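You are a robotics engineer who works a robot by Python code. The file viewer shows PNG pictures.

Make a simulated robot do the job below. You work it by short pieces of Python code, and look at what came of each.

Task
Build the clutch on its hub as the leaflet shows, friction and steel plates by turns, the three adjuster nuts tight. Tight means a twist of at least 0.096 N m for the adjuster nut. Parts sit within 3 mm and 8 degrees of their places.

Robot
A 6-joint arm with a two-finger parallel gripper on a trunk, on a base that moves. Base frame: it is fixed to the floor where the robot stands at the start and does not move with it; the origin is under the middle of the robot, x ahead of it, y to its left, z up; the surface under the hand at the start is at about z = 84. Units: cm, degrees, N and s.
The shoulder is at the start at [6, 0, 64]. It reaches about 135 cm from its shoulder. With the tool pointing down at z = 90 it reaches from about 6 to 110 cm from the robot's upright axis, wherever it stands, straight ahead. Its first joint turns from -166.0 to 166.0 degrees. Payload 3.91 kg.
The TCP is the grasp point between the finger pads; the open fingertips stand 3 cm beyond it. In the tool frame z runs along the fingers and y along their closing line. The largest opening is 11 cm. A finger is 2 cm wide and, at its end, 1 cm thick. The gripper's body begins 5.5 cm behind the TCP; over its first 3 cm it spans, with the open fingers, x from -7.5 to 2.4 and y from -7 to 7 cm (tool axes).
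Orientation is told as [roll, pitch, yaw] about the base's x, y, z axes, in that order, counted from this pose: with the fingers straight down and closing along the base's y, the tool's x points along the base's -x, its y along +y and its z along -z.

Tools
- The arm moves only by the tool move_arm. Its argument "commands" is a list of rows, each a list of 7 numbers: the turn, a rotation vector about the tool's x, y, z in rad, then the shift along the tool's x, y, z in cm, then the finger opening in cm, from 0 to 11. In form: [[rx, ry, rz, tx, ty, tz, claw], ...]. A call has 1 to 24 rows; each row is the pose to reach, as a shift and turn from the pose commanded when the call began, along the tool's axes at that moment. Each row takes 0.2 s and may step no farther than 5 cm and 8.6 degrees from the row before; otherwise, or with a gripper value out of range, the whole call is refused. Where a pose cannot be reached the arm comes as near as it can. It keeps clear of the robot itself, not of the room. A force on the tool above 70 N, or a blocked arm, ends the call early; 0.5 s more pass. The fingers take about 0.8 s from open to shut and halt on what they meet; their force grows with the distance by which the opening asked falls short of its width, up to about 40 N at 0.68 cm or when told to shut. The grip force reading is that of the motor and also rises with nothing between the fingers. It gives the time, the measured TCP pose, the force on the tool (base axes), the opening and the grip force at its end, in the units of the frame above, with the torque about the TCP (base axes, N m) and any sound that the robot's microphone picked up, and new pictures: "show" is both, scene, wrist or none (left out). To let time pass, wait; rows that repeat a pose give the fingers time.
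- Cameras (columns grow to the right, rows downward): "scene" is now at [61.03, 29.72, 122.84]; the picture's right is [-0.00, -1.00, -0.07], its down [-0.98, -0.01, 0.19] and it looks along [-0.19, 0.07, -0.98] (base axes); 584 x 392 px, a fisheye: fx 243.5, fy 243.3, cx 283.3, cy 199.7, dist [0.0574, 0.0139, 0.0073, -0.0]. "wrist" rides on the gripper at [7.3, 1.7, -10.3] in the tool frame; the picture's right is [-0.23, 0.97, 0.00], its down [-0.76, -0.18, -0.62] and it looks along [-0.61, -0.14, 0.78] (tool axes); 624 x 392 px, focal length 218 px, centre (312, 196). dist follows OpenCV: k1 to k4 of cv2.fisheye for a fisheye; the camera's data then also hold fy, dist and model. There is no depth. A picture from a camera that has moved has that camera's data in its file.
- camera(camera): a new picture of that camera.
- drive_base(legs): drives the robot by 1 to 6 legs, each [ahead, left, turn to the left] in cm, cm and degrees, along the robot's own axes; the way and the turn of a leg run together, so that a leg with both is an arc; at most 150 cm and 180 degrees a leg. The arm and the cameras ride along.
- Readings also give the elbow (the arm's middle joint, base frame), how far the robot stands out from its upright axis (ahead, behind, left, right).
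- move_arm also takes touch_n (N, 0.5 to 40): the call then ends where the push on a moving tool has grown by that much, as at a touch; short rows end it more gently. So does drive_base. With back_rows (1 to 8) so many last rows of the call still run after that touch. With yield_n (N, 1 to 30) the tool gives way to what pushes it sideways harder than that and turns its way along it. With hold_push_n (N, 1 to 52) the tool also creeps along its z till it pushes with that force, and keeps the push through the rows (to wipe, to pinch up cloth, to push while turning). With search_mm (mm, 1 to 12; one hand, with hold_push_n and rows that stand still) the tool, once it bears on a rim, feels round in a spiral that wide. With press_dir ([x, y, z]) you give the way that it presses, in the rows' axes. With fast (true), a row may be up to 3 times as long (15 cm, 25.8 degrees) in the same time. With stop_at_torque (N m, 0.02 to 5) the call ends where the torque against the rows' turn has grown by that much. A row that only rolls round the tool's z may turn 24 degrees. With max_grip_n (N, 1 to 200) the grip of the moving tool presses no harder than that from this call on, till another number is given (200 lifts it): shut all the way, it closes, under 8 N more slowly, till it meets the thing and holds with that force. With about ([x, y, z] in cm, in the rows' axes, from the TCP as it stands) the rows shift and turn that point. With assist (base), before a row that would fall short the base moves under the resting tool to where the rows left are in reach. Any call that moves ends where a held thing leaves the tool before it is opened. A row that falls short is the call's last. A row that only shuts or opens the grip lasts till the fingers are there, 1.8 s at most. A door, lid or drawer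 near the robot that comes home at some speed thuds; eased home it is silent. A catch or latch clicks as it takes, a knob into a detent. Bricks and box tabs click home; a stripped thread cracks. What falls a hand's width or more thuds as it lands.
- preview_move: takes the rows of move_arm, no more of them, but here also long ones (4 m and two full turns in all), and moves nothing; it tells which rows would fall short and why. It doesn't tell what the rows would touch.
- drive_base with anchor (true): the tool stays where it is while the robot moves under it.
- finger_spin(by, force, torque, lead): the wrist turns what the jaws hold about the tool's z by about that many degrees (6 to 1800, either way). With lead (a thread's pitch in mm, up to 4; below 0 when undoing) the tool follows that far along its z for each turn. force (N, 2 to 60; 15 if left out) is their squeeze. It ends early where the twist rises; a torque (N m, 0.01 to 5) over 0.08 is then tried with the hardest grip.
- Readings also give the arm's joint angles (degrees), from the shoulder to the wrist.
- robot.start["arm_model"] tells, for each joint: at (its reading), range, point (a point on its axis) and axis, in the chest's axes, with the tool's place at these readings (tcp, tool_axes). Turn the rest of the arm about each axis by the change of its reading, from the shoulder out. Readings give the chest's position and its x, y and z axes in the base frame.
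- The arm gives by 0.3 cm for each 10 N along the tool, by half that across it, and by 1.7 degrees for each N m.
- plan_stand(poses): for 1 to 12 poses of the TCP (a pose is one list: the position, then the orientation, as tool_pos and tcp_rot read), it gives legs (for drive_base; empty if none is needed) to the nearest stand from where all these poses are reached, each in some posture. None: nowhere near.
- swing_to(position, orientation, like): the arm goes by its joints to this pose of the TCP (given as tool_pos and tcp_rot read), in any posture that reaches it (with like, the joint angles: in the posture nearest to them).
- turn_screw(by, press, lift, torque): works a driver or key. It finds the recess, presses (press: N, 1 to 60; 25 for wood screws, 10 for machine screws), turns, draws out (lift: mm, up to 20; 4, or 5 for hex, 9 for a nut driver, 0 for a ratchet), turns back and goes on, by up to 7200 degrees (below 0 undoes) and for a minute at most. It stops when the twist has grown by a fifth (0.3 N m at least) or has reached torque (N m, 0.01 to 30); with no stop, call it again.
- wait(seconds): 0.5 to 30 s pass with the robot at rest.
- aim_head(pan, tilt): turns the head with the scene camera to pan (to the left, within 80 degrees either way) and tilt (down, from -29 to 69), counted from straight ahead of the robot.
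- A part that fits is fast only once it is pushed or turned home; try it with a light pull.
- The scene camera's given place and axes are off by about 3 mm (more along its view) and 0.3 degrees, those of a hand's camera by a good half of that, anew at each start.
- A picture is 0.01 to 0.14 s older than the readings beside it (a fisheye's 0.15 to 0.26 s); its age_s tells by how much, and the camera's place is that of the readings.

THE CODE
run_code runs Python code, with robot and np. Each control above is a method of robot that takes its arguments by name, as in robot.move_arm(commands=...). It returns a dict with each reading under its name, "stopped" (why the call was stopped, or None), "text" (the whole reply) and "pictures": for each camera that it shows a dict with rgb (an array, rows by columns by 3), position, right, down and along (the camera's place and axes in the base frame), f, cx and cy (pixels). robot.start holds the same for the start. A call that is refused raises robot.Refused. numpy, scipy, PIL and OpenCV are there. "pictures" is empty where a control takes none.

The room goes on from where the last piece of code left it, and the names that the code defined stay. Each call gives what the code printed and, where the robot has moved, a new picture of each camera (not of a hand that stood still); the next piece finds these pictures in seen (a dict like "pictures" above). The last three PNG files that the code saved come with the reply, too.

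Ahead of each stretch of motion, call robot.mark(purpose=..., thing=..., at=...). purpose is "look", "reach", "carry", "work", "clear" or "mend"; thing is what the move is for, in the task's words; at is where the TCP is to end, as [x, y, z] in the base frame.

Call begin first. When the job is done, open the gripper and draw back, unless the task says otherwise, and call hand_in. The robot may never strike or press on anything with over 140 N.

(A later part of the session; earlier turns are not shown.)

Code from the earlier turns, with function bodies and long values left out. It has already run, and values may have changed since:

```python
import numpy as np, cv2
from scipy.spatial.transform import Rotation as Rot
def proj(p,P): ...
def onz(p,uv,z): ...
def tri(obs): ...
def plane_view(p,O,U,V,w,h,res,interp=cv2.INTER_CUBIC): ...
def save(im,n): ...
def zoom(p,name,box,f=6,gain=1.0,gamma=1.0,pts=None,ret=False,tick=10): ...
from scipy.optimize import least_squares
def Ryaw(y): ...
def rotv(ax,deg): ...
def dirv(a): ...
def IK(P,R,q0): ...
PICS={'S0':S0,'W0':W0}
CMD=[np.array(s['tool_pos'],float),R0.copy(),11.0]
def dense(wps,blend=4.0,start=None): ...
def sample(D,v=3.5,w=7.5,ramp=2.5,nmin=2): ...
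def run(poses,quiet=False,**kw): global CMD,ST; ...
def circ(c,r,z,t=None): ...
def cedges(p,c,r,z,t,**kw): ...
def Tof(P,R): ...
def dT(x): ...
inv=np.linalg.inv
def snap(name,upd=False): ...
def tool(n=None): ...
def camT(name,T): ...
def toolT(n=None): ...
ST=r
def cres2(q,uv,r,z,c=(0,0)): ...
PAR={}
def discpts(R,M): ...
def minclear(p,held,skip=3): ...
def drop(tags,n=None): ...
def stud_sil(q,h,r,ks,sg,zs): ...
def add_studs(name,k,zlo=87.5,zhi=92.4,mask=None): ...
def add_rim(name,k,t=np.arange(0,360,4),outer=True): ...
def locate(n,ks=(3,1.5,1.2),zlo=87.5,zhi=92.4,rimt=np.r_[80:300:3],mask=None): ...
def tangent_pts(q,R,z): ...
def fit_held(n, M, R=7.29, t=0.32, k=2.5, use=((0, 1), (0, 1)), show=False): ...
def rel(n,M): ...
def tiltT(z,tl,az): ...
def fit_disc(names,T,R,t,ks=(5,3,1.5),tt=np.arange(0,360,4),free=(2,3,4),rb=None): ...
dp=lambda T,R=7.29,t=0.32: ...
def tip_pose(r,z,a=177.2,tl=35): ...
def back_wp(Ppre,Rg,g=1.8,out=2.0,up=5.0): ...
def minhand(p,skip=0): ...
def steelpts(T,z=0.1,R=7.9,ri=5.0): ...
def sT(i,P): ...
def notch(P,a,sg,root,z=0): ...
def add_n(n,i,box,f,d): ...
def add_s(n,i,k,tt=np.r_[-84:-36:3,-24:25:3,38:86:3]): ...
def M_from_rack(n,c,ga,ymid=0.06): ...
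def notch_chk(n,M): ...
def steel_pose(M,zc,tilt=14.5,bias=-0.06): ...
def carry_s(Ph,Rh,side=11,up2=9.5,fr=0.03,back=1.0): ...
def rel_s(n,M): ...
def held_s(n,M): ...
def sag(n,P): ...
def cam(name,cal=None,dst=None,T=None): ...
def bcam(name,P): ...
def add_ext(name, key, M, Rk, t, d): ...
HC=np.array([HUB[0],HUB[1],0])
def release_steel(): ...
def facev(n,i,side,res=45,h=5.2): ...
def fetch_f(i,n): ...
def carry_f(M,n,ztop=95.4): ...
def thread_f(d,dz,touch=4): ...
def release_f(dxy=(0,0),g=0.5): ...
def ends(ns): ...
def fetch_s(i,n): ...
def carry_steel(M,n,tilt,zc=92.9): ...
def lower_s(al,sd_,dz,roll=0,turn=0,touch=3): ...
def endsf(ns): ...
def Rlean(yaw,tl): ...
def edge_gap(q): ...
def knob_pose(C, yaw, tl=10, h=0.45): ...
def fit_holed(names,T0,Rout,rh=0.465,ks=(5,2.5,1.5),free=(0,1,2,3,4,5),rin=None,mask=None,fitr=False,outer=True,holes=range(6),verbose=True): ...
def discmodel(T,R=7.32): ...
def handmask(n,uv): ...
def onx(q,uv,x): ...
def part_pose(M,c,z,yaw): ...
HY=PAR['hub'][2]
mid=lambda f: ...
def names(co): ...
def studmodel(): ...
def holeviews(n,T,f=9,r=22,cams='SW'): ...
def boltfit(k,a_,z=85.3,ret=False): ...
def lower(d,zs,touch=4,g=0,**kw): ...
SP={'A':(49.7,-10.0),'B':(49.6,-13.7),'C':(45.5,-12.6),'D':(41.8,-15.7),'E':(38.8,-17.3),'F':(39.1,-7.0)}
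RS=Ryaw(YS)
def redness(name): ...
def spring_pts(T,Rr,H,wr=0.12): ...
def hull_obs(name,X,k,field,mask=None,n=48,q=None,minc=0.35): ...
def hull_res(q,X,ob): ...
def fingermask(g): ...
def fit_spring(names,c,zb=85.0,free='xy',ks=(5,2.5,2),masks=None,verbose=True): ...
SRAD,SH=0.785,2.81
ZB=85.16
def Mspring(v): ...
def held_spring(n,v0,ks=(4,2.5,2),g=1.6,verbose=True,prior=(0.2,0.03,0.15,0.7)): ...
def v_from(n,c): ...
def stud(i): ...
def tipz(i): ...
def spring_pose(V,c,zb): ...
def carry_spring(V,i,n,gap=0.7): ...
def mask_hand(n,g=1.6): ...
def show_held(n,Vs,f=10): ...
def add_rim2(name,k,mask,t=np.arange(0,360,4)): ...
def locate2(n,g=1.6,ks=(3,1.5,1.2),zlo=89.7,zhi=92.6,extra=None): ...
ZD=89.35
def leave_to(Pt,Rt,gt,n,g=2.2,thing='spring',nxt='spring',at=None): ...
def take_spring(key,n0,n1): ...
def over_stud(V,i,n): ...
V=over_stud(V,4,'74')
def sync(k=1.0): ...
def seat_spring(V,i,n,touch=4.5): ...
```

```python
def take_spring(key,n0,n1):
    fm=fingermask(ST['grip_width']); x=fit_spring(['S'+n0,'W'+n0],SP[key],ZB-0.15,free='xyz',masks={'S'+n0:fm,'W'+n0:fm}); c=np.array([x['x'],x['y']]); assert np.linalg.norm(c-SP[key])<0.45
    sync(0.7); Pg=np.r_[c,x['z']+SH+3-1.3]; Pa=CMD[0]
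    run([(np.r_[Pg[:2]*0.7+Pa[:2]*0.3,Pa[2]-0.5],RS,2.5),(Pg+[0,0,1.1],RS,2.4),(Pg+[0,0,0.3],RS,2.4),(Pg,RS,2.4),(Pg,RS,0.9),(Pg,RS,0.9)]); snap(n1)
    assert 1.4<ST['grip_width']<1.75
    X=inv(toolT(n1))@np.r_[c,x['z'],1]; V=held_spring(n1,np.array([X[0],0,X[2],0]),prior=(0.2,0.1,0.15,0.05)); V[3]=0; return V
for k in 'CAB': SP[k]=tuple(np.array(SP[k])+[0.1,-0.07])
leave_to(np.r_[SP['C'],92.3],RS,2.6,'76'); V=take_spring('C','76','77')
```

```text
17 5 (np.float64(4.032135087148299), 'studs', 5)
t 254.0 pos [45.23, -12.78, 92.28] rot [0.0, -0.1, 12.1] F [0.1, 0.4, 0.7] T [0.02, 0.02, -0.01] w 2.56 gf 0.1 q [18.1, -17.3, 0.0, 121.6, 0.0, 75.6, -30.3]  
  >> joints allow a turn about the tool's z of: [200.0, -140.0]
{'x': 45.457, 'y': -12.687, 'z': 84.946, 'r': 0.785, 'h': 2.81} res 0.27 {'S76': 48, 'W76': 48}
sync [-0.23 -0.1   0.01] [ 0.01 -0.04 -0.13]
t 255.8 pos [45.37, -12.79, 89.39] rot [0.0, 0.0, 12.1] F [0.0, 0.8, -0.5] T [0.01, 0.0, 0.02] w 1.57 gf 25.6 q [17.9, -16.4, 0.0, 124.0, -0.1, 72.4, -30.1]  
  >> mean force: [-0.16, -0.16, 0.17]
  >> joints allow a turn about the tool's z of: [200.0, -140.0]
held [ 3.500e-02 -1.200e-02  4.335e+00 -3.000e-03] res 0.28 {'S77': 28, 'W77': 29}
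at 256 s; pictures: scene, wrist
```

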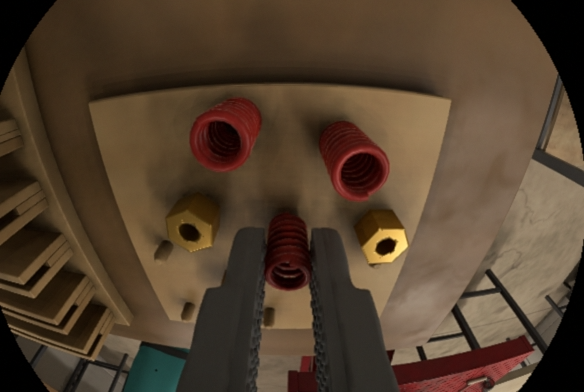

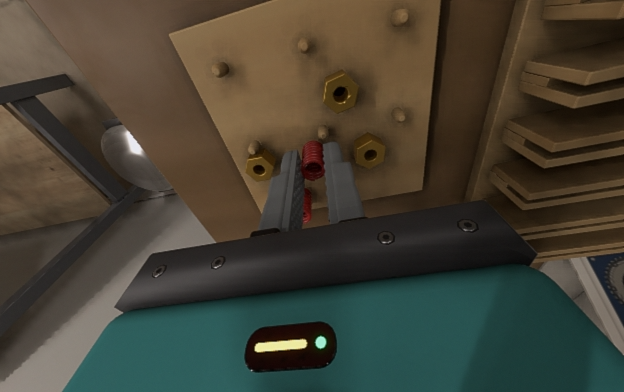

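```python
V=over_stud(V,1,'78')
```

```text
sync [-0.09 -0.07 -0.05] [-0.05  0.07 -0.13]
17 (np.float64(1.7057548509321947), 'studs', 13) (np.float64(1.9846436430132002), 'studs', 16)
t 260.5 pos [41.41, 37.12, 99.27] rot [-0.1, 0.0, 12.1] F [0.1, -0.1, 0.2] T [0.01, 0.02, -0.03] w 1.57 gf 26.4 q [-46.4, -8.0, 0.0, 106.4, 0.0, 81.6, 34.2]  
  >> joints allow a turn about the tool's z of: [130.0, -200.0]
locate 78 [ 0.02  0.08  0.03 -0.06  0.05  0.01] [('S', 'studs', 32, np.float64(0.36)), ('S', 'rim', 66, np.float64(0.23)), ('S', 'rim', 65, np.float64(0.33)), ('W', 'studs', 16, np.float64(0.26)), ('W', 'rim', 56, np.float64(0.23)), ('W', 'rim', 57, np.float64(0.21))]
held [ 3.000e-02 -4.000e-03  4.368e+00  2.000e-03] res 0.34 {'S78': 28, 'W78': 29}
over [0.259 0.036 0.69 ]
at 261 s; pictures: scene, wrist
```

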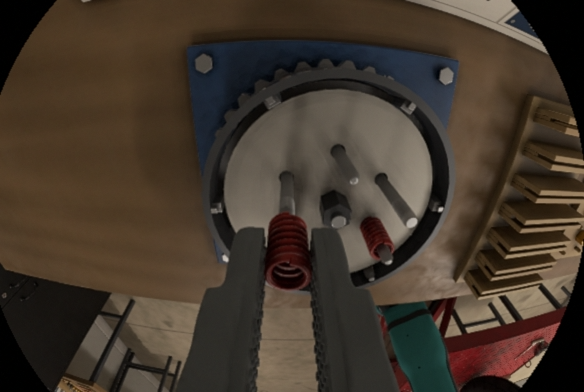

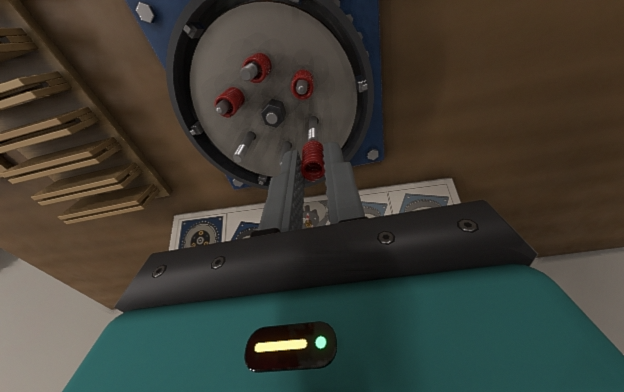

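```python
dz=seat_spring(V,1,'79')
if dz<0.4:
    leave_to(np.r_[SP['A'],92.3],RS,2.6,'80'); V=take_spring('A','80','81')
```

```text
sync [0.27 0.03 0.02] [-0.08  0.13 -0.13]
t 263.7 pos [41.24, 37.21, 93.7] rot [-0.1, 0.0, 12.1] F [0.7, -0.2, 0.9] T [0.01, 0.02, 0.0] w 1.57 gf 26.7 q [-46.7, -7.5, 0.0, 111.7, 0.0, 75.9, 34.6]  
  >> joints allow a turn about the tool's z of: [130.0, -200.0]
bottom [-0.03  0.07  0.08]
18 5 (np.float64(1.6909732638102497), 'studs', 5)
t 269.1 pos [49.44, -10.16, 91.95] rot [0.0, 0.0, 12.5] F [-0.8, -0.4, -0.5] T [0.01, 0.0, 0.0] w 2.56 gf 0.0 q [13.3, -13.8, 0.0, 119.1, -0.1, 74.6, -25.8]  
  >> joints allow a turn about the tool's z of: [190.0, -140.0]
{'x': 49.572, 'y': -9.998, 'z': 85.024, 'r': 0.785, 'h': 2.81} res 0.31 {'S80': 48, 'W80': 48}
sync [-0.11 -0.1  -0.25] [-0.07  0.03  0.23]
t 271.0 pos [49.66, -9.94, 89.68] rot [-0.1, -0.4, 12.5] F [-0.2, 0.6, -0.5] T [0.0, -0.02, -0.03] w 1.58 gf 25.5 q [12.8, -13.2, 0.0, 121.2, 0.1, 71.6, -25.4]  
  >> mean force: [-0.4, 0.26, -0.22]
  >> joints allow a turn about the tool's z of: [190.0, -140.0]
held [ 0.206 -0.016  4.575  0.005] res 0.34 {'S81': 29, 'W81': 29}
at 271 s; pictures: scene, wrist
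```

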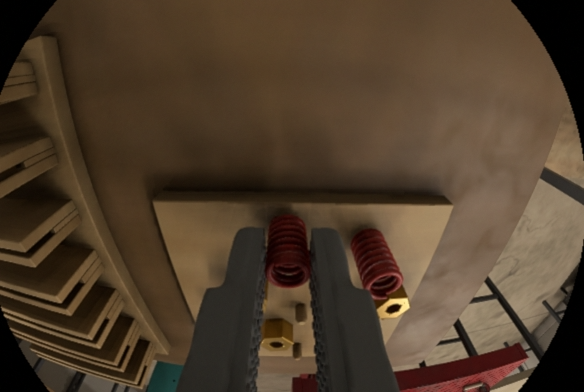

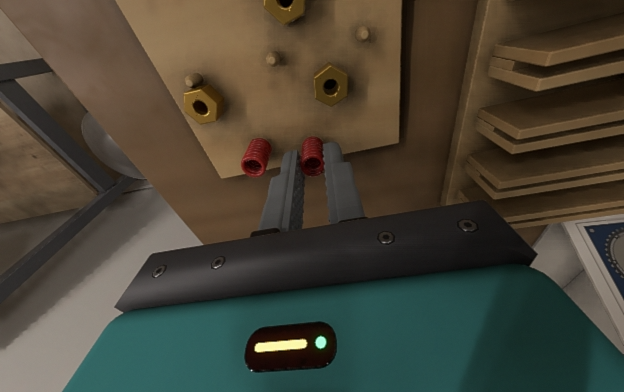

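```python
V=over_stud(V,0,'82')
```

```text
sync [0.08 0.16 0.12] [ 0.   -0.36  0.26]
16 (np.float64(1.2958298191257), 'studs', 13) (np.float64(1.3254353680216866), 'studs', 15)
t 275.2 pos [43.96, 34.63, 98.56] rot [0.0, 0.1, 12.1] F [0.3, -0.2, 0.6] T [0.0, -0.02, -0.01] w 1.58 gf 25.3 q [-42.4, -8.0, 0.0, 107.0, 0.1, 81.0, 30.3]  
  >> joints allow a turn about the tool's z of: [140.0, -200.0]
locate 82 [ 0.03  0.05 -0.01 -0.03  0.06 -0.  ] [('S', 'studs', 28, np.float64(0.32)), ('S', 'rim', 67, np.float64(0.13)), ('S', 'rim', 66, np.float64(0.16)), ('W', 'studs', 23, np.float64(0.33)), ('W', 'rim', 48, np.float64(0.1)), ('W', 'rim', 46, np.float64(0.15))]
held [ 0.199 -0.031  4.593  0.011] res 0.48 {'S82': 26, 'W82': 29}
over [0.122 0.074 0.738]
at 275 s; pictures: scene, wrist
```

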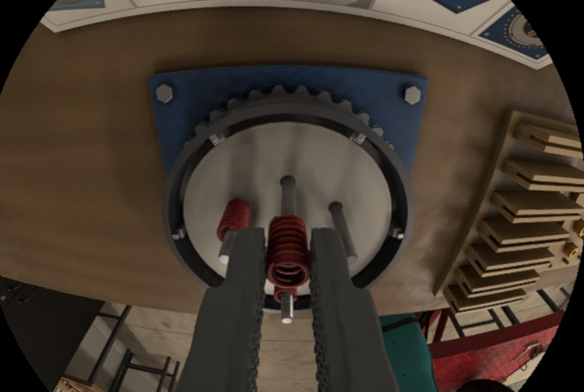

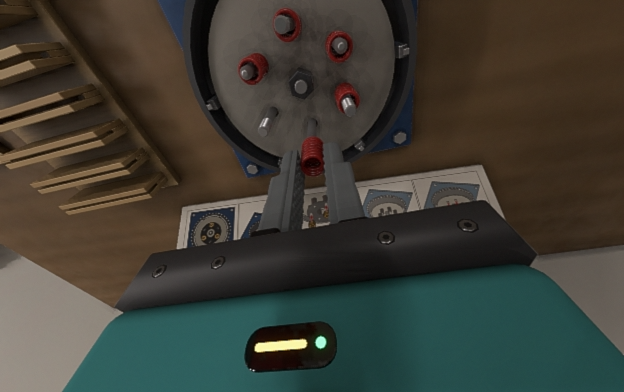

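```python
dz=seat_spring(V,0,'83')
if dz<0.4:
    leave_to(np.r_[SP['B'],92.3],RS,2.6,'84'); V=take_spring('B','84','85')
```

```text
sync [0.13 0.09 0.05] [-0.09  0.27 -0.21]
t 278.0 pos [43.97, 34.48, 94.08] rot [-0.1, 0.1, 12.0] F [-1.0, 0.3, 1.5] T [0.05, -0.01, -0.05] w 1.58 gf 25.5 q [-42.4, -7.5, 0.0, 111.4, 0.0, 76.2, 30.3]  
  >> joints allow a turn about the tool's z of: [140.0, -200.0]
bottom [ 0.1  -0.04  0.15]
19 5 (np.float64(1.8573435109608032), 'studs', 5)
t 283.9 pos [49.82, -13.78, 92.12] rot [-0.1, 0.0, 12.0] F [-0.7, 0.0, -0.1] T [0.0, 0.01, -0.02] w 2.59 gf 0.1 q [17.5, -12.5, 0.0, 118.0, -0.1, 74.4, -29.5]  
  >> joints allow a turn about the tool's z of: [200.0, -140.0]
{'x': 49.567, 'y': -13.752, 'z': 84.961, 'r': 0.785, 'h': 2.81} res 0.26 {'S84': 48, 'W84': 48}
sync [ 0.24 -0.01 -0.22] [-0.09  0.04 -0.25]
t 285.7 pos [49.38, -13.62, 89.56] rot [0.1, 0.2, 12.1] F [0.5, 0.2, 0.0] T [-0.01, 0.01, -0.03] w 1.47 gf 35.2 q [17.4, -12.2, 0.0, 120.4, -0.1, 71.8, -29.6]  
  >> mean force: [-0.61, 0.2, 0.48]
  >> joints allow a turn about the tool's z of: [200.0, -140.0]
held [ 3.600e-02  9.000e-03  4.531e+00 -4.000e-03] res 0.39 {'S85': 29, 'W85': 29}
at 286 s; pictures: scene, wrist
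```

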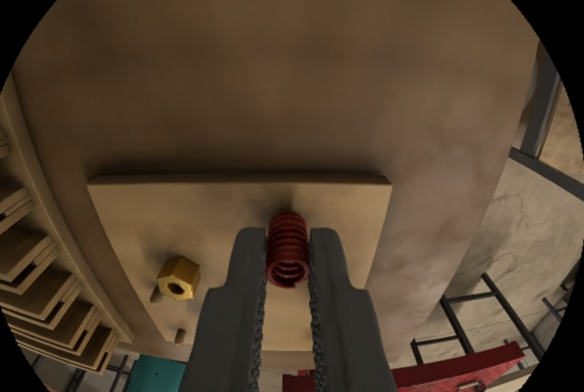

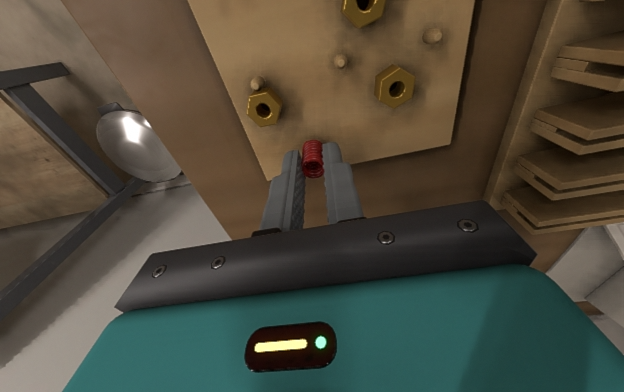

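```python
V=over_stud(V,5,'86')
```

```text
sync [-0.12  0.14  0.09] [-0.02  0.18 -0.15]
16 (np.float64(1.9090913966822896), 'studs', 13) (np.float64(2.1811644506348813), 'studs', 15)
t 290.1 pos [42.24, 30.94, 99.48] rot [0.0, -0.3, 12.6] F [0.6, -0.2, -0.9] T [-0.01, -0.01, -0.01] w 1.47 gf 35.2 q [-40.7, -11.7, 0.0, 109.6, -0.1, 81.8, 28.1]  
  >> joints allow a turn about the tool's z of: [140.0, -200.0]
locate 86 [ 0.03  0.07 -0.02 -0.05  0.01  0.01] [('S', 'studs', 9, np.float64(0.63)), ('S', 'rim', 63, np.float64(0.37)), ('S', 'rim', 65, np.float64(0.41)), ('W', 'studs', 4, np.float64(0.57)), ('W', 'rim', 50, np.float64(0.45)), ('W', 'rim', 47, np.float64(0.42))]
held [ 1.700e-02  1.100e-02  4.522e+00 -4.000e-03] res 0.39 {'S86': 29, 'W86': 29}
over [-0.349  0.015  0.728]
at 290 s; pictures: scene, wrist
```

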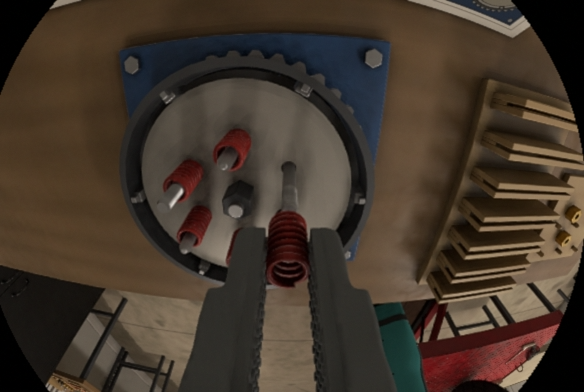

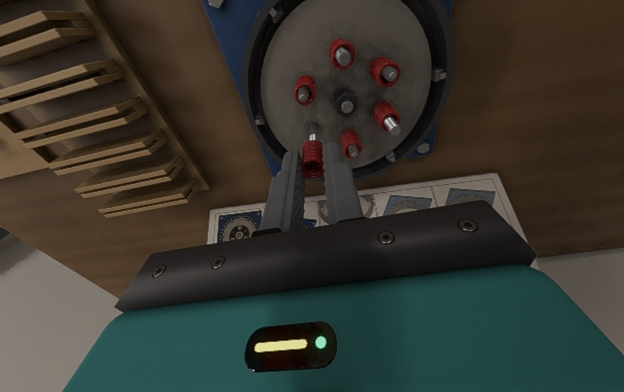

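```python
dz=seat_spring(V,5,'87')
cS,cW=cam('S57'),cam('W57')
print(tri([(cS,(62,201)),(cW,(548,48))]))
a=zoom(cam('S58'),'',(20,285,180,392),f=6,gain=2.5,ret=True); b=zoom(cam('S59'),'',(20,285,180,392),f=6,gain=2.5,ret=True)
save(np.vstack([a,b]),'a.png')
for k in PICS:
    p=cam(k); X=np.array([39.5,81,86.5]); u=proj(p,X); d=np.linalg.norm(np.array(p['position'])-X); h,w=p['rgb'].shape[:2]
    if np.dot(X-p['position'],p['along'])>0 and 0<u[0]<w and 0<u[1]<h and (k[0]=='S' or u[1]<200): print(k,u.round(0).tolist(),round(d,1),np.array(p['position']).round(0))
```

```text
sync [-0.38  0.    0.02] [ 0.09 -0.16  0.3 ]
t 291.9 pos [42.56, 30.75, 98.38] rot [0.1, 0.0, 12.0] F [-1.2, 2.0, -0.9] T [0.12, 0.03, 0.0] w 1.47 gf 35.0 q [-40.2, -11.4, 0.0, 110.5, 0.0, 80.6, 28.1] STOP stopped in row 7: the force on the tool changed by as much as was asked; the commanded pose now lies on the row's line, as far along as the tool got
  >> joints allow a turn about the tool's z of: [140.0, -200.0]
  >> stopped in row 7: the force on the tool changed by as much as was asked; the commanded pose now lies on the row's line, as far along as the tool got
bottom [ 0.02 -0.14  4.46]
(array([39.50669463, 81.74652075, 85.75899458]), [array([0.8 , 0.01]), array([1. , 0.3])])
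S0 [70.0, 256.0] 66.5 [ 61.  30. 123.]
S13 [121.0, 341.0] 54.8 [ 45.  30. 105.]
S14 [98.0, 386.0] 53.0 [44. 29. 95.]
S15 [96.0, 392.0] 52.8 [44. 29. 94.]
S16 [129.0, 323.0] 56.8 [ 44.  29. 109.]
S17 [229.0, 387.0] 84.9 [ 40.  -0. 111.]
S57 [60.0, 213.0] 23.7 [ 59.  84. 100.]
W57 [561.0, 40.0] 25.6 [ 54.  70. 104.]
S58 [87.0, 385.0] 23.2 [62. 84. 93.]
S59 [87.0, 387.0] 22.9 [61. 84. 93.]
at 292 s; pictures: scene, wrist, a.png
```

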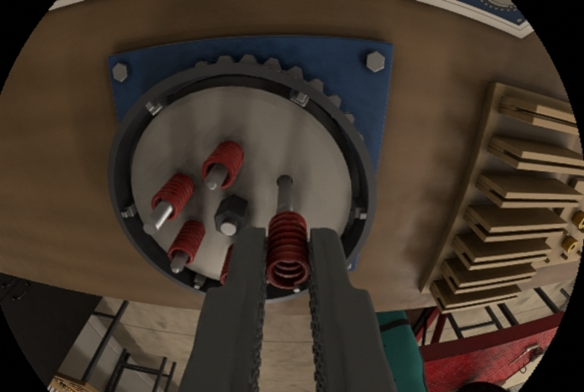

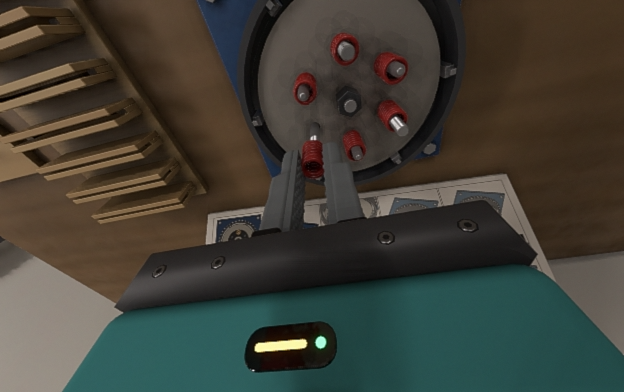

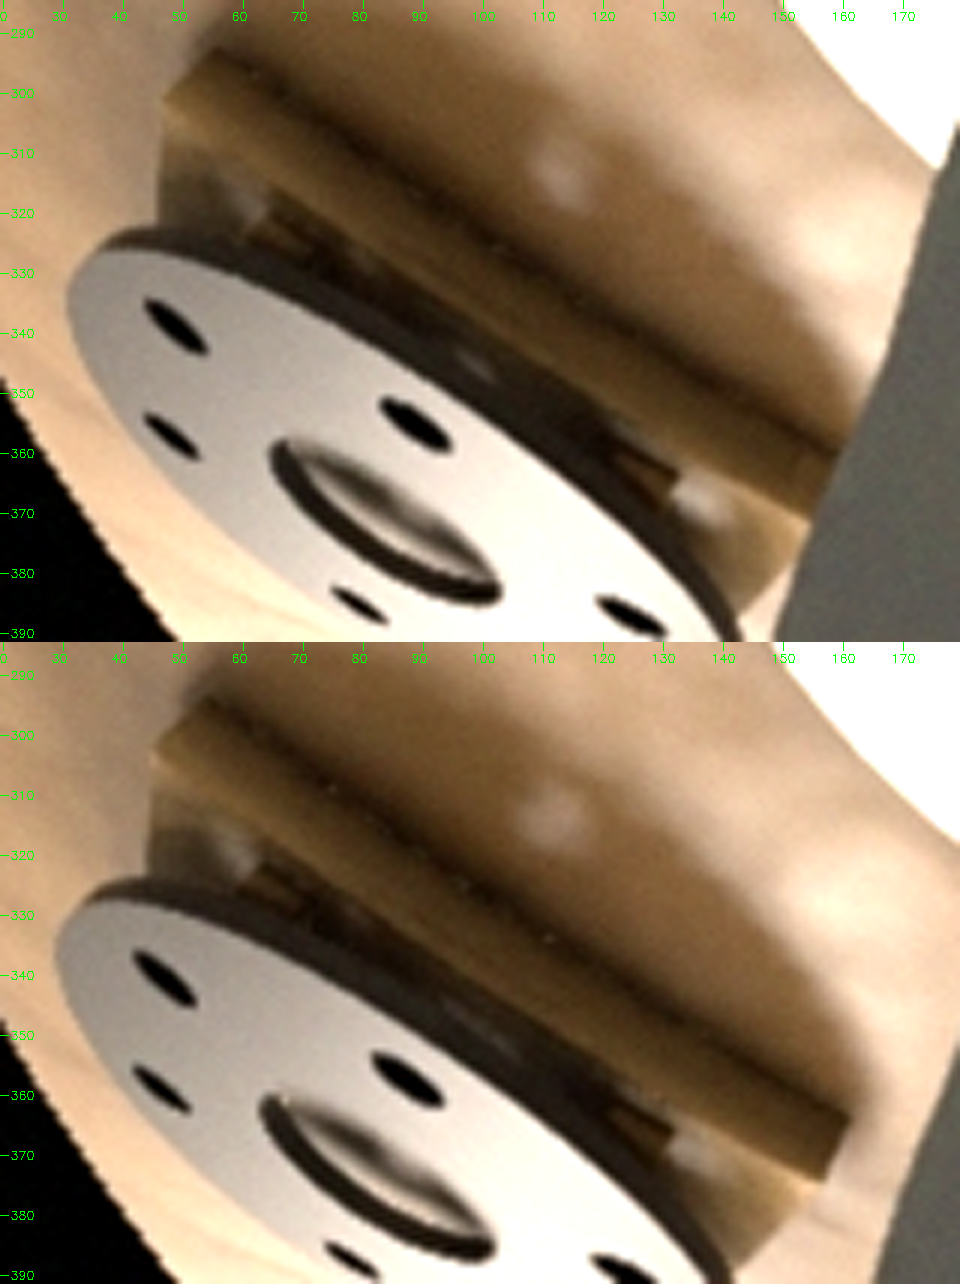

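```python
lower([-0.05,0.12],(0,0.2,0.5,0.9,1.4,1.9,2.4,2.9,3.4,3.85,4.15,4.36),touch=4.5,g=0.9); snap('88')
X=toolT('88')@np.r_[V[:3],1]; print('bottom',(X[:3]-np.r_[stud(5)[:2],ZD]).round(2))
hs=np.array([onz(cS,u,85.8) for u in [(54.3,157.5),(85.5,184),(92.7,227.3),(71,240),(42,216),(34,176.5)]]); print(hs.round(2),hs.mean(0))
d=hs[:,:2]-hs[:,:2].mean(0); print(np.degrees(np.arctan2(d[:,1],d[:,0])).round(1),np.linalg.norm(d,axis=1).round(2))
print(np.linalg.norm(onz(cS,(24.5,185),85.8)-hs.mean(0)),np.linalg.norm(onz(cS,(48,195),85.8)-hs.mean(0)))
```

```text
t 294.1 pos [42.58, 30.87, 96.15] rot [0.0, 0.0, 12.0] F [-2.9, 1.7, -1.0] T [0.09, 0.04, 0.01] w 1.47 gf 35.0 q [-40.2, -11.1, 0.0, 112.4, 0.0, 78.5, 28.1] STOP stopped in row 8: the force on the tool changed by as much as was asked; the commanded pose now lies on the row's line, as far along as the tool got
  >> joints allow a turn about the tool's z of: [140.0, -200.0]
  >> stopped in row 8: the force on the tool changed by as much as was asked; the commanded pose now lies on the row's line, as far along as the tool got
bottom [ 0.1  -0.14  2.35]
[[40.46 85.29 85.8 ]
 [42.94 82.53 85.8 ]
 [41.83 79.02 85.8 ]
 [38.38 78.24 85.8 ]
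 [35.78 80.98 85.8 ]
 [36.94 84.5  85.8 ]] [39.38679043 81.76047385 85.8       ]
[  73.1   12.3  -48.3 -106.  -167.8  131.7] [3.69 3.64 3.67 3.66 3.69 3.67]
4.949755902635972 1.6899457379874616
at 294 s; pictures: scene, wrist
```

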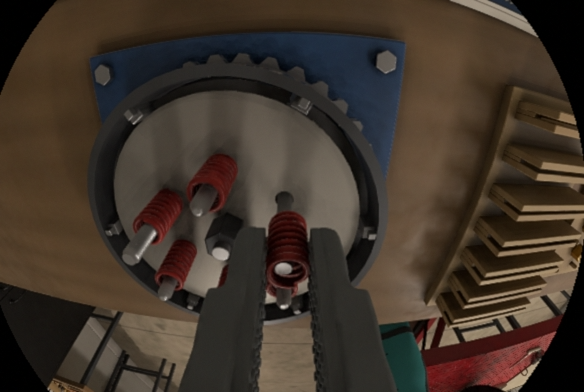

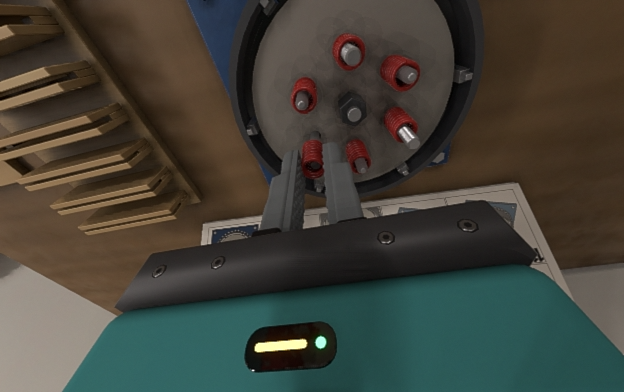

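```python
lower([-0.12,0.11],(0,0.3,0.75,1.25,1.7,2.0,2.22),touch=6,g=0.9); snap('89')
X=toolT('89')@np.r_[V[:3],1]; print('bottom',(X[:3]-np.r_[stud(5)[:2],ZD]).round(2))
TC=fit_holed(['S57','W57'],Tof(np.array([39.45,81.76,85.85]),rotv([0,0,1],12.6)),4.85,rh=0.47,rin=1.65,ks=(5,3,2,1.5),fitr=True)
TC=fit_holed(['S57','W57','S58','S59'],TC,4.85,rh=0.47,rin=1.65,ks=(3,2,1.5),fitr=True)
```

```text
t 295.9 pos [42.65, 30.9, 94.06] rot [0.0, 0.0, 12.0] F [0.1, 2.0, 1.0] T [0.05, 0.02, 0.02] w 1.47 gf 35.2 q [-40.2, -10.9, 0.0, 114.4, -0.1, 76.2, 28.1]  
  >> joints allow a turn about the tool's z of: [140.0, -200.0]
bottom [ 0.12 -0.08  0.21]
centre [39.801 81.755 86.088] yaw 12.07 tilt [-0.21  1.07] rad [4.799 0.449 1.659] res 0.31 232
centre [39.773 81.759 86.013] yaw 11.94 tilt [0.14 0.92] rad [4.846 0.436 1.72 ] res 0.40 371
at 296 s; pictures: scene, wrist
```

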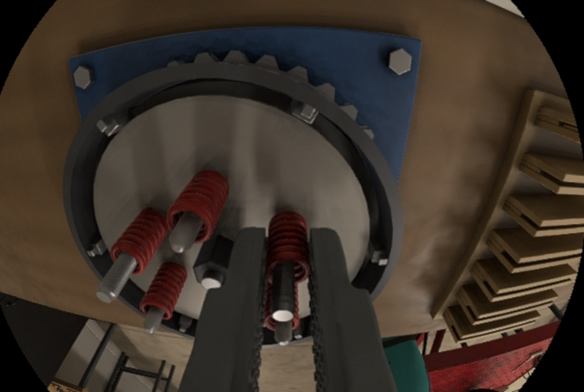

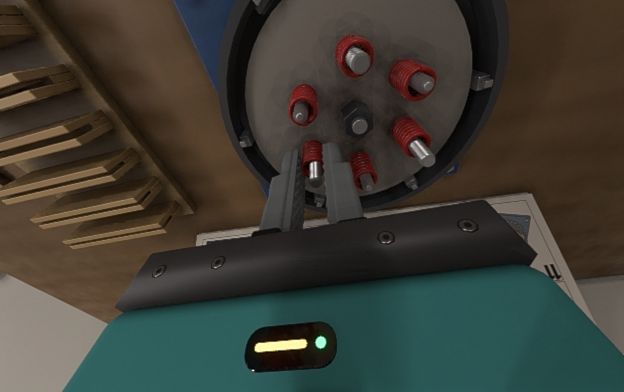

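```python
Pc=np.array([39.75,81.76,90.9]); q,e=IK(Pc-[0,0,2.6],RS,[-67,25,75,0,80,55]); print(q.round(0),e,edge_gap(q))
def leave_to(Pt,Rt,gt,n,g=2.2,thing='spring',nxt='spring',at=None,zc=99.0,zmid=97.0,first=None):
    Pa=CMD[0].copy(); Ra=CMD[1].copy()
    robot.mark(purpose='clear',thing=thing,at=np.r_[Pa[:2],zc].round(1).tolist())
    d=Pt-Pa; d[2]=0; d/=np.linalg.norm(d)
    first=first or [(Pa,Ra,g),(Pa+[0,0,0.5],Ra,g)]
    wp=[(np.r_[Pa[:2],zc+0.4],Ra,g),(np.r_[Pa[:2]+d[:2]*11,zc],Ra,g),(np.r_[Pt[:2]-d[:2]*12,zmid],Rt,gt),(Pt+[0,0,2.0],Rt,gt),(Pt,Rt,gt)]
    p=first+sample(dense(wp,[2.0,4,6,1.8],first[-1]),4.0,7.5,ramp=2.5)
    k=next(j for j,x in enumerate(p) if x[0][2]>zc-1.4)+1
    assert np.linalg.norm(p[k-2][0][:2]-Pa[:2])<0.3
    mh=minhand(p,k); print(len(p),k,mh); assert mh[0]>0.9
    run(p[:k],quiet=True); assert not ST['stopped']
    robot.mark(purpose='reach',thing=nxt,at=np.round(Pt-[0,0,2.6] if at is None else at,1).tolist())
    run(p[k:]+[p[-1]]); snap(n)
assert edge_gap(q)>8.5
leave_to(Pc,RS,10.9,'90',nxt='spring collar')
```

```text
[-68.  30.  69.  -0.  81.  55.] 2.24315276952515e-12 11.897836312956288
19 5 (np.float64(1.9019237786382774), 'studs', 5)
t 301.0 pos [39.69, 81.69, 91.29] rot [0.1, 0.3, 12.7] F [0.0, -0.6, 0.6] T [0.0, 0.0, 0.0] w 10.76 gf 0.1 q [-67.6, 29.2, 0.0, 66.9, 0.1, 83.7, 54.8]  
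  >> joints allow a turn about the tool's z of: [110.0, -220.0]
at 301 s; pictures: scene, wrist
```

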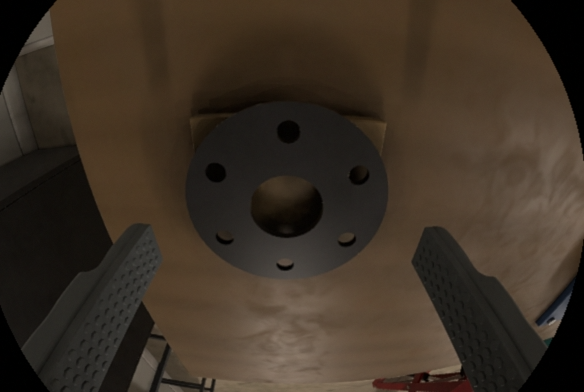

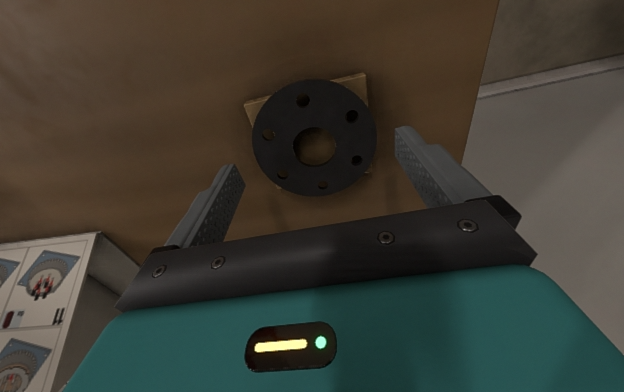

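```python
def fit_holed2(names,T0,*a,**k):
    # dark part: brighten before the edge search
    keep={n:PICS[n]['rgb'] for n in names}
    for n in names: PICS[n]['rgb']=np.clip((keep[n]/255.)**0.7*255*2.0,0,255).astype(np.uint8)
    try: return fit_holed(names,T0,*a,**k)
    finally:
        for n in names: PICS[n]['rgb']=keep[n]
TC=fit_holed2(['S90','W90'],Tof(np.array([39.75,81.76,86.05]),rotv([0,0,1],12.3)),4.82,rh=0.45,rin=1.66,ks=(6,3,2,1.5),fitr=True)
def colmodel(T,R=4.85,ri=1.7,t=None):
    X=np.vstack([circ((0,0),R,0),circ((0,0),ri,0,np.arange(0,360,15))]+[circ(3.6*dirv(60*i),0.45,0,np.arange(0,360,45)) for i in range(6)]); return X@T[:3,:3].T+T[:3,3]
a=zoom(cam('S90'),'',(175,90,400,290),f=4,gain=4,ret=True,pts=[(colmodel(TC),(255,0,0))]); b=zoom(cam('W90'),'',(235,60,395,220),f=5,gain=4,ret=True,pts=[(colmodel(TC),(255,0,0))])
save(np.hstack([a,b]),'a.png')
for z in (84.6,84.8,85.0): print(z,[onz(cam('S90'),u,z)[:2].round(2) for u in ((191,119),(386,123))],[onz(cam('W90'),u,z)[:2].round(2) for u in ((244,104),(366,74),(368.5,172))])
```

```text
centre [39.984 81.789 85.963] yaw 12.26 tilt [-0.42 -0.1 ] rad [4.826 0.454 1.692] res 0.23 378
84.6 [array([42.85, 86.99]), array([44.75, 78.17])] [array([37.04, 76.52]), array([35.08, 85.4 ]), array([43.11, 86.84])]
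84.8 [array([42.9 , 86.91]), array([44.77, 78.26])] [array([36.98, 76.58]), array([35.05, 85.36]), array([42.98, 86.78])]
85.0 [array([42.96, 86.84]), array([44.79, 78.36])] [array([36.93, 76.64]), array([35.02, 85.32]), array([42.86, 86.72])]
at 301 s; pictures: a.png
```

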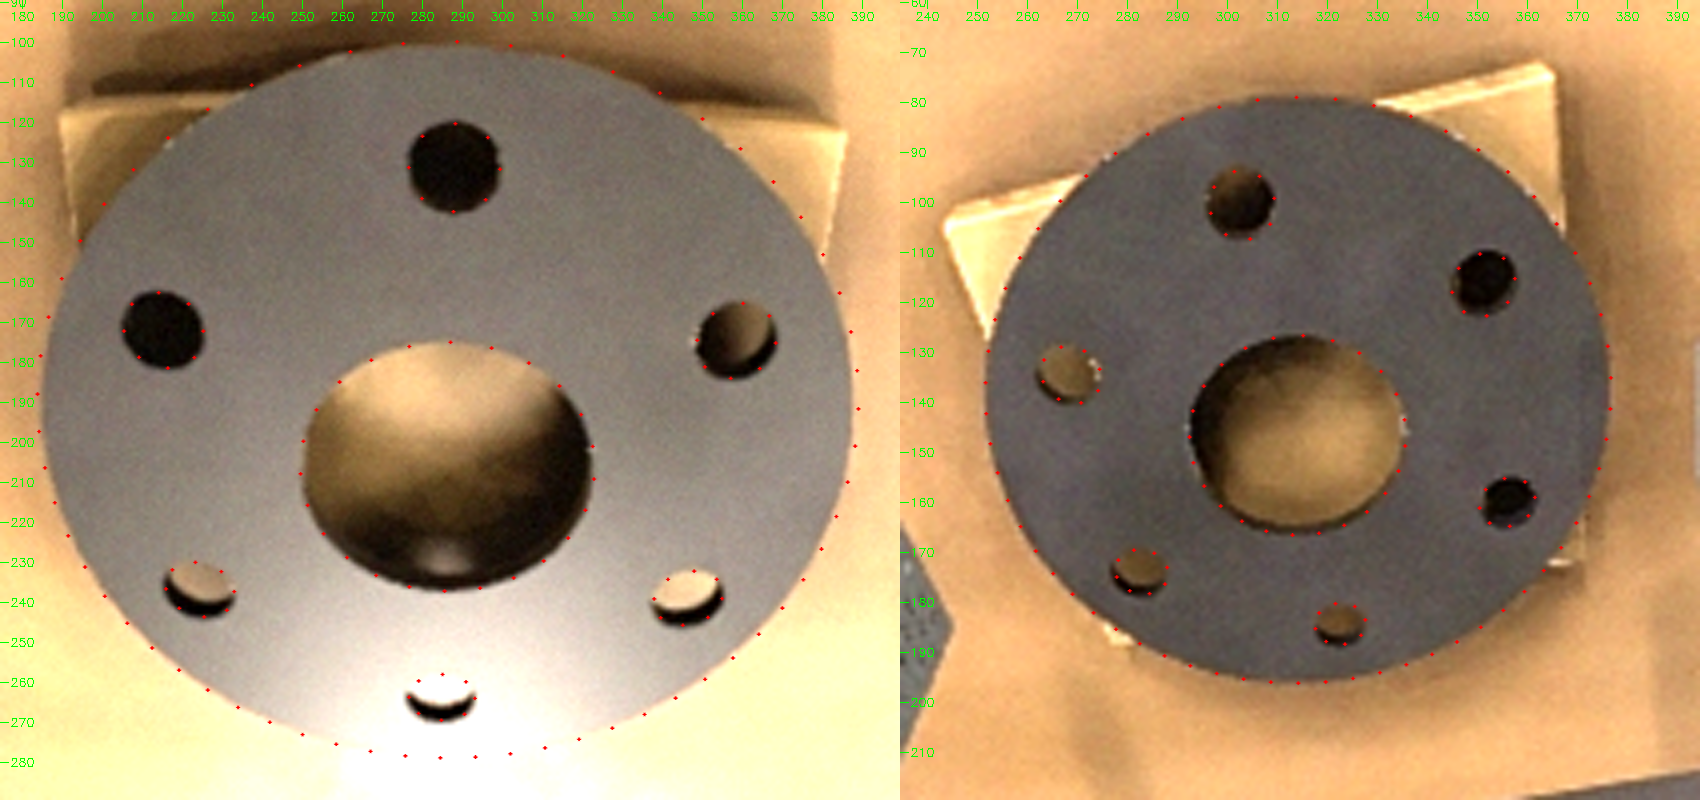

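```python
sync(0.7); Pg=np.r_[TC[:2,3],TC[2,3]+3-0.95]; Pa=CMD[0]; Rg=Ryaw(12.3)
run([(np.r_[Pg[:2]*0.7+Pa[:2]*0.3,Pa[2]-0.5],Rg,10.9),(Pg+[0,0,1.5],Rg,10.9),(Pg+[0,0,0.5],Rg,10.8),(Pg,Rg,10.7),(Pg,Rg,8.5),(Pg,Rg,8.5)]); snap('91')
fm=fingermask(ST['grip_width'])
TC2=fit_holed2(['S91','W91'],TC,4.81,rh=0.45,rin=1.69,ks=(6,3,2,1.5),mask=fm); MC=inv(toolT('91'))@TC2; print(MC.round(3))
```

```text
sync [-0.05 -0.05  0.41] [-0.    0.21  0.51]
t 302.8 pos [40.04, 81.89, 87.96] rot [-0.2, -0.2, 12.3] F [-0.4, 0.6, 1.1] T [-0.08, -0.06, 0.02] w 9.29 gf 32.8 q [-67.6, 29.7, 0.0, 69.7, -0.4, 80.4, 55.3]  
  >> mean force: [0.06, 0.26, 1.45]
  >> joints allow a turn about the tool's z of: [110.0, -220.0]
centre [39.905 81.832 86.191] yaw 12.23 tilt [0.06 0.05] rad [4.81 0.45 1.69] res 0.24 301
[[-1.    -0.002 -0.005  0.125]
 [-0.002  1.    -0.003 -0.008]
 [ 0.005 -0.003 -1.     1.721]
 [ 0.     0.     0.     1.   ]]
at 303 s; pictures: scene, wrist
```

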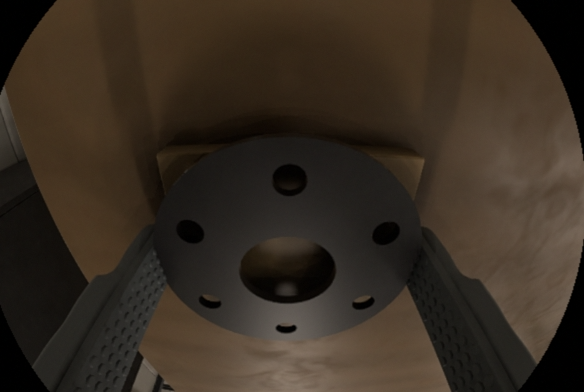

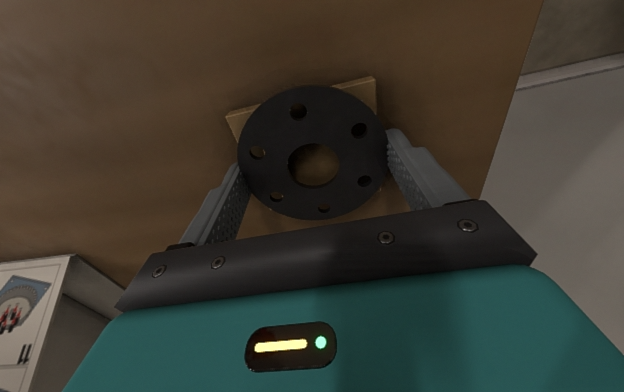

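```python
sync(0.7); GC=8.3
Ph,Rh=part_pose(MC,HC,95.45,HY); Pa=CMD[0].copy()
wp=[(Pa+[0,0,6],CMD[1],GC),(np.array([40,56,98.8]),Rh,GC),(Ph+[0,0,2.0],Rh,GC),(Ph,Rh,GC)]
p=sample(dense(wp,[3.2,8,1.8]),3.6,7.5,ramp=3); print(len(p),minclear(p[:-2],discpts(4.85,MC)),minhand([(a,b,9.3) for a,b,_ in p],3))
robot.mark(purpose='carry',thing='spring collar',at=np.r_[Ph[:2],94.2].round(1).tolist())
run(p+[p[-1]]); snap('92')
```

```text
sync [ 0.03  0.08 -0.1 ] [-0.13 -0.25  0.04]
19 (np.float64(2.9256731939404403), 'studs', 16) (np.float64(0.6468321429916912), 'studs', 18)
t 307.1 pos [39.72, 33.57, 96.95] rot [-0.1, -0.2, 12.3] F [-0.6, -0.9, -2.0] T [-0.05, 0.01, 0.01] w 9.29 gf 33.1 q [-45.0, -11.5, 0.0, 112.0, -0.2, 79.3, 32.7]  
  >> joints allow a turn about the tool's z of: [140.0, -200.0]
at 307 s; pictures: scene, wrist
```

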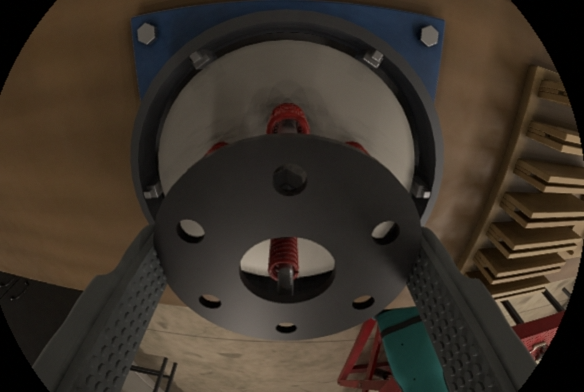

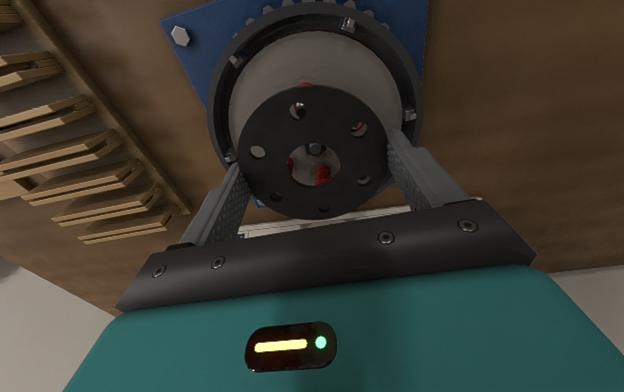

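```python
def colmask(n,M,R=4.85):
    def m(name,uv):
        q=camT(name,toolT(n)@M); h=cv2.convexHull(proj(q,np.vstack([circ((0,0),R,0),circ((0,0),R,-0.35)])).astype(np.float32))
        return np.array([cv2.pointPolygonTest(h,(float(u[0]),float(u[1])),True)<-3 for u in uv])
    return m
def col_rel(n,M):
    locate2(n,g=9.3,zlo=99,extra=colmask(n,M)); fm=fingermask(9.3)
    T=fit_holed2(['S'+n,'W'+n],toolT(n)@M,4.81,rh=0.45,rin=1.69,ks=(3,2,1.5),mask=fm); M2=inv(toolT(n))@T
    for c in 'SW':
        Tc=fit_holed2([c+n],T,4.81,rh=0.45,rin=1.69,ks=(2,1.5),mask=fm,free=(0,1,5),verbose=False)
        q=cam(c+n); r=PAR['rim']; t=np.arange(0,360,3); mk=colmask(n,M2); E=[]
        for j in (3,4):
            u=proj(q,circ(r,r[j],r[2],t)); ok=fm(c+n,u)&mk(c+n,u); E.append((r[j],cedges(q,r,r[j],r[2],t[ok],k=2,pol=-1 if j==3 else 0)))
        rr=least_squares(lambda x:np.concatenate([cres2(q,uv,R_,r[2],r[:2]+x) for R_,uv in E]),[0,0],loss='cauchy',f_scale=0.4)
        print(c,'collar-hub',(Tc[:2,3]-HC[:2]-rr.x).round(3),'rim shift',rr.x.round(3),'turn %.2f'%(np.degrees(np.arctan2(Tc[1,0],Tc[0,0]))-HY))
    print('both',(T[:2,3]-HC[:2]).round(3),'z %.2f'%T[2,3]); return M2
MC=col_rel('92',MC); print(MC.round(3))
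```

```text
locate 92 [-0.02  0.02 -0.07 -0.03 -0.03  0.  ] [('S', 'rim', 46, np.float64(0.13)), ('S', 'rim', 51, np.float64(0.15)), ('W', 'rim', 38, np.float64(0.29)), ('W', 'rim', 47, np.float64(0.39))]
centre [39.684 33.586 95.323] yaw 12.33 tilt [ 0.2  -0.02] rad [4.81 0.45 1.69] res 0.28 277
S collar-hub [-0.384 -0.114] rim shift [-0.003 -0.009] turn -0.09
W collar-hub [-0.423 -0.102] rim shift [0.01  0.013] turn -0.21
both [-0.393 -0.114] z 95.32
[[-1.     0.    -0.007  0.12 ]
 [ 0.     1.    -0.002 -0.01 ]
 [ 0.007 -0.002 -1.     1.735]
 [ 0.     0.     0.     1.   ]]
at 307 s; pictures: none, as the robot has not moved
```

```python
r=lower([0.34,0.10],(0.15,0.4,0.6,0.8,1.0,1.25,1.5,1.75,2.0,2.25,2.5,2.7,2.85,3.0),touch=4,g=GC); snap('93'); MC=col_rel('93',MC)
```

```text
t 310.4 pos [40.28, 33.65, 94.48] rot [-0.2, -0.2, 12.3] F [-0.7, -0.8, -2.0] T [-0.05, 0.02, 0.02] w 9.29 gf 32.8 q [-44.8, -10.7, 0.0, 113.8, -0.3, 76.7, 32.6] STOP stopped in row 14: the force on the tool changed by as much as was asked; the commanded pose now lies on the row's line, as far along as the tool got
  >> joints allow a turn about the tool's z of: [140.0, -200.0]
  >> stopped in row 14: the force on the tool changed by as much as was asked; the commanded pose now lies on the row's line, as far along as the tool got
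locate 93 [-0.03  0.09 -0.01 -0.06 -0.02  0.  ] [('S', 'rim', 44, np.float64(0.23)), ('S', 'rim', 53, np.float64(0.29)), ('W', 'rim', 66, np.float64(0.17)), ('W', 'rim', 53, np.float64(0.22))]
centre [40.128 33.776 92.766] yaw 12.43 tilt [ 0.02 -0.02] rad [4.81 0.45 1.69] res 0.31 268
S collar-hub [0.056 0.087] rim shift [-0.006 -0.012] turn 0.06
W collar-hub [0.041 0.07 ] rim shift [0.011 0.012] turn -0.16
both [0.051 0.076] z 92.77
at 310 s; pictures: scene, wrist
```

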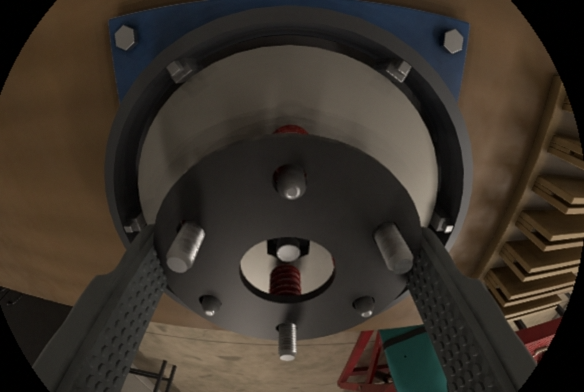

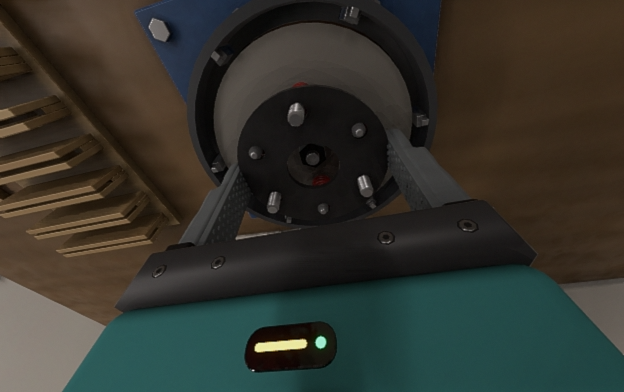

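```python
def stud_strip(name,i,z0=91.0,z1=94.6,res=150):
    q=cam(name); c=stud(i); v=np.array(q['position'])-c; v[2]=0; v/=np.linalg.norm(v); u=np.cross([0,0,1],v)
    return plane_view(q,np.r_[c[:2],z1]+0.38*v-0.8*u,u,[0,0,-1],1.6,z1-z0,res)
ims=[stud_strip(n,i) for n,i in (('S62',1),('S62',5),('S62',3),('W62',3),('S67',1),('S67',5),('S75',1),('S55',5))]
ims2=[stud_strip(n,i) for n,i in (('S93',1),('S93',5),('S93',3),('W93',3),('S71',5),('S71',1),('S75',5),('S56',3))]
im=np.clip(np.vstack([np.hstack(ims),np.hstack(ims2)])*2.0,0,255).astype(np.uint8)
for j in range(2):
    for z in np.arange(91.5,94.6,0.5): y=int((94.6-z)*150)+j*540; cv2.line(im,(0,y),(15,y),(0,255,0),1); cv2.putText(im,'%.1f'%z,(17,y+4),0,0.45,(0,255,0),1)
save(im,'a.png')
zoom(cam('S65'),'b.png',(340,50,440,250),f=5,gain=2)
```

```text
at 310 s; pictures: a.png, b.png
```

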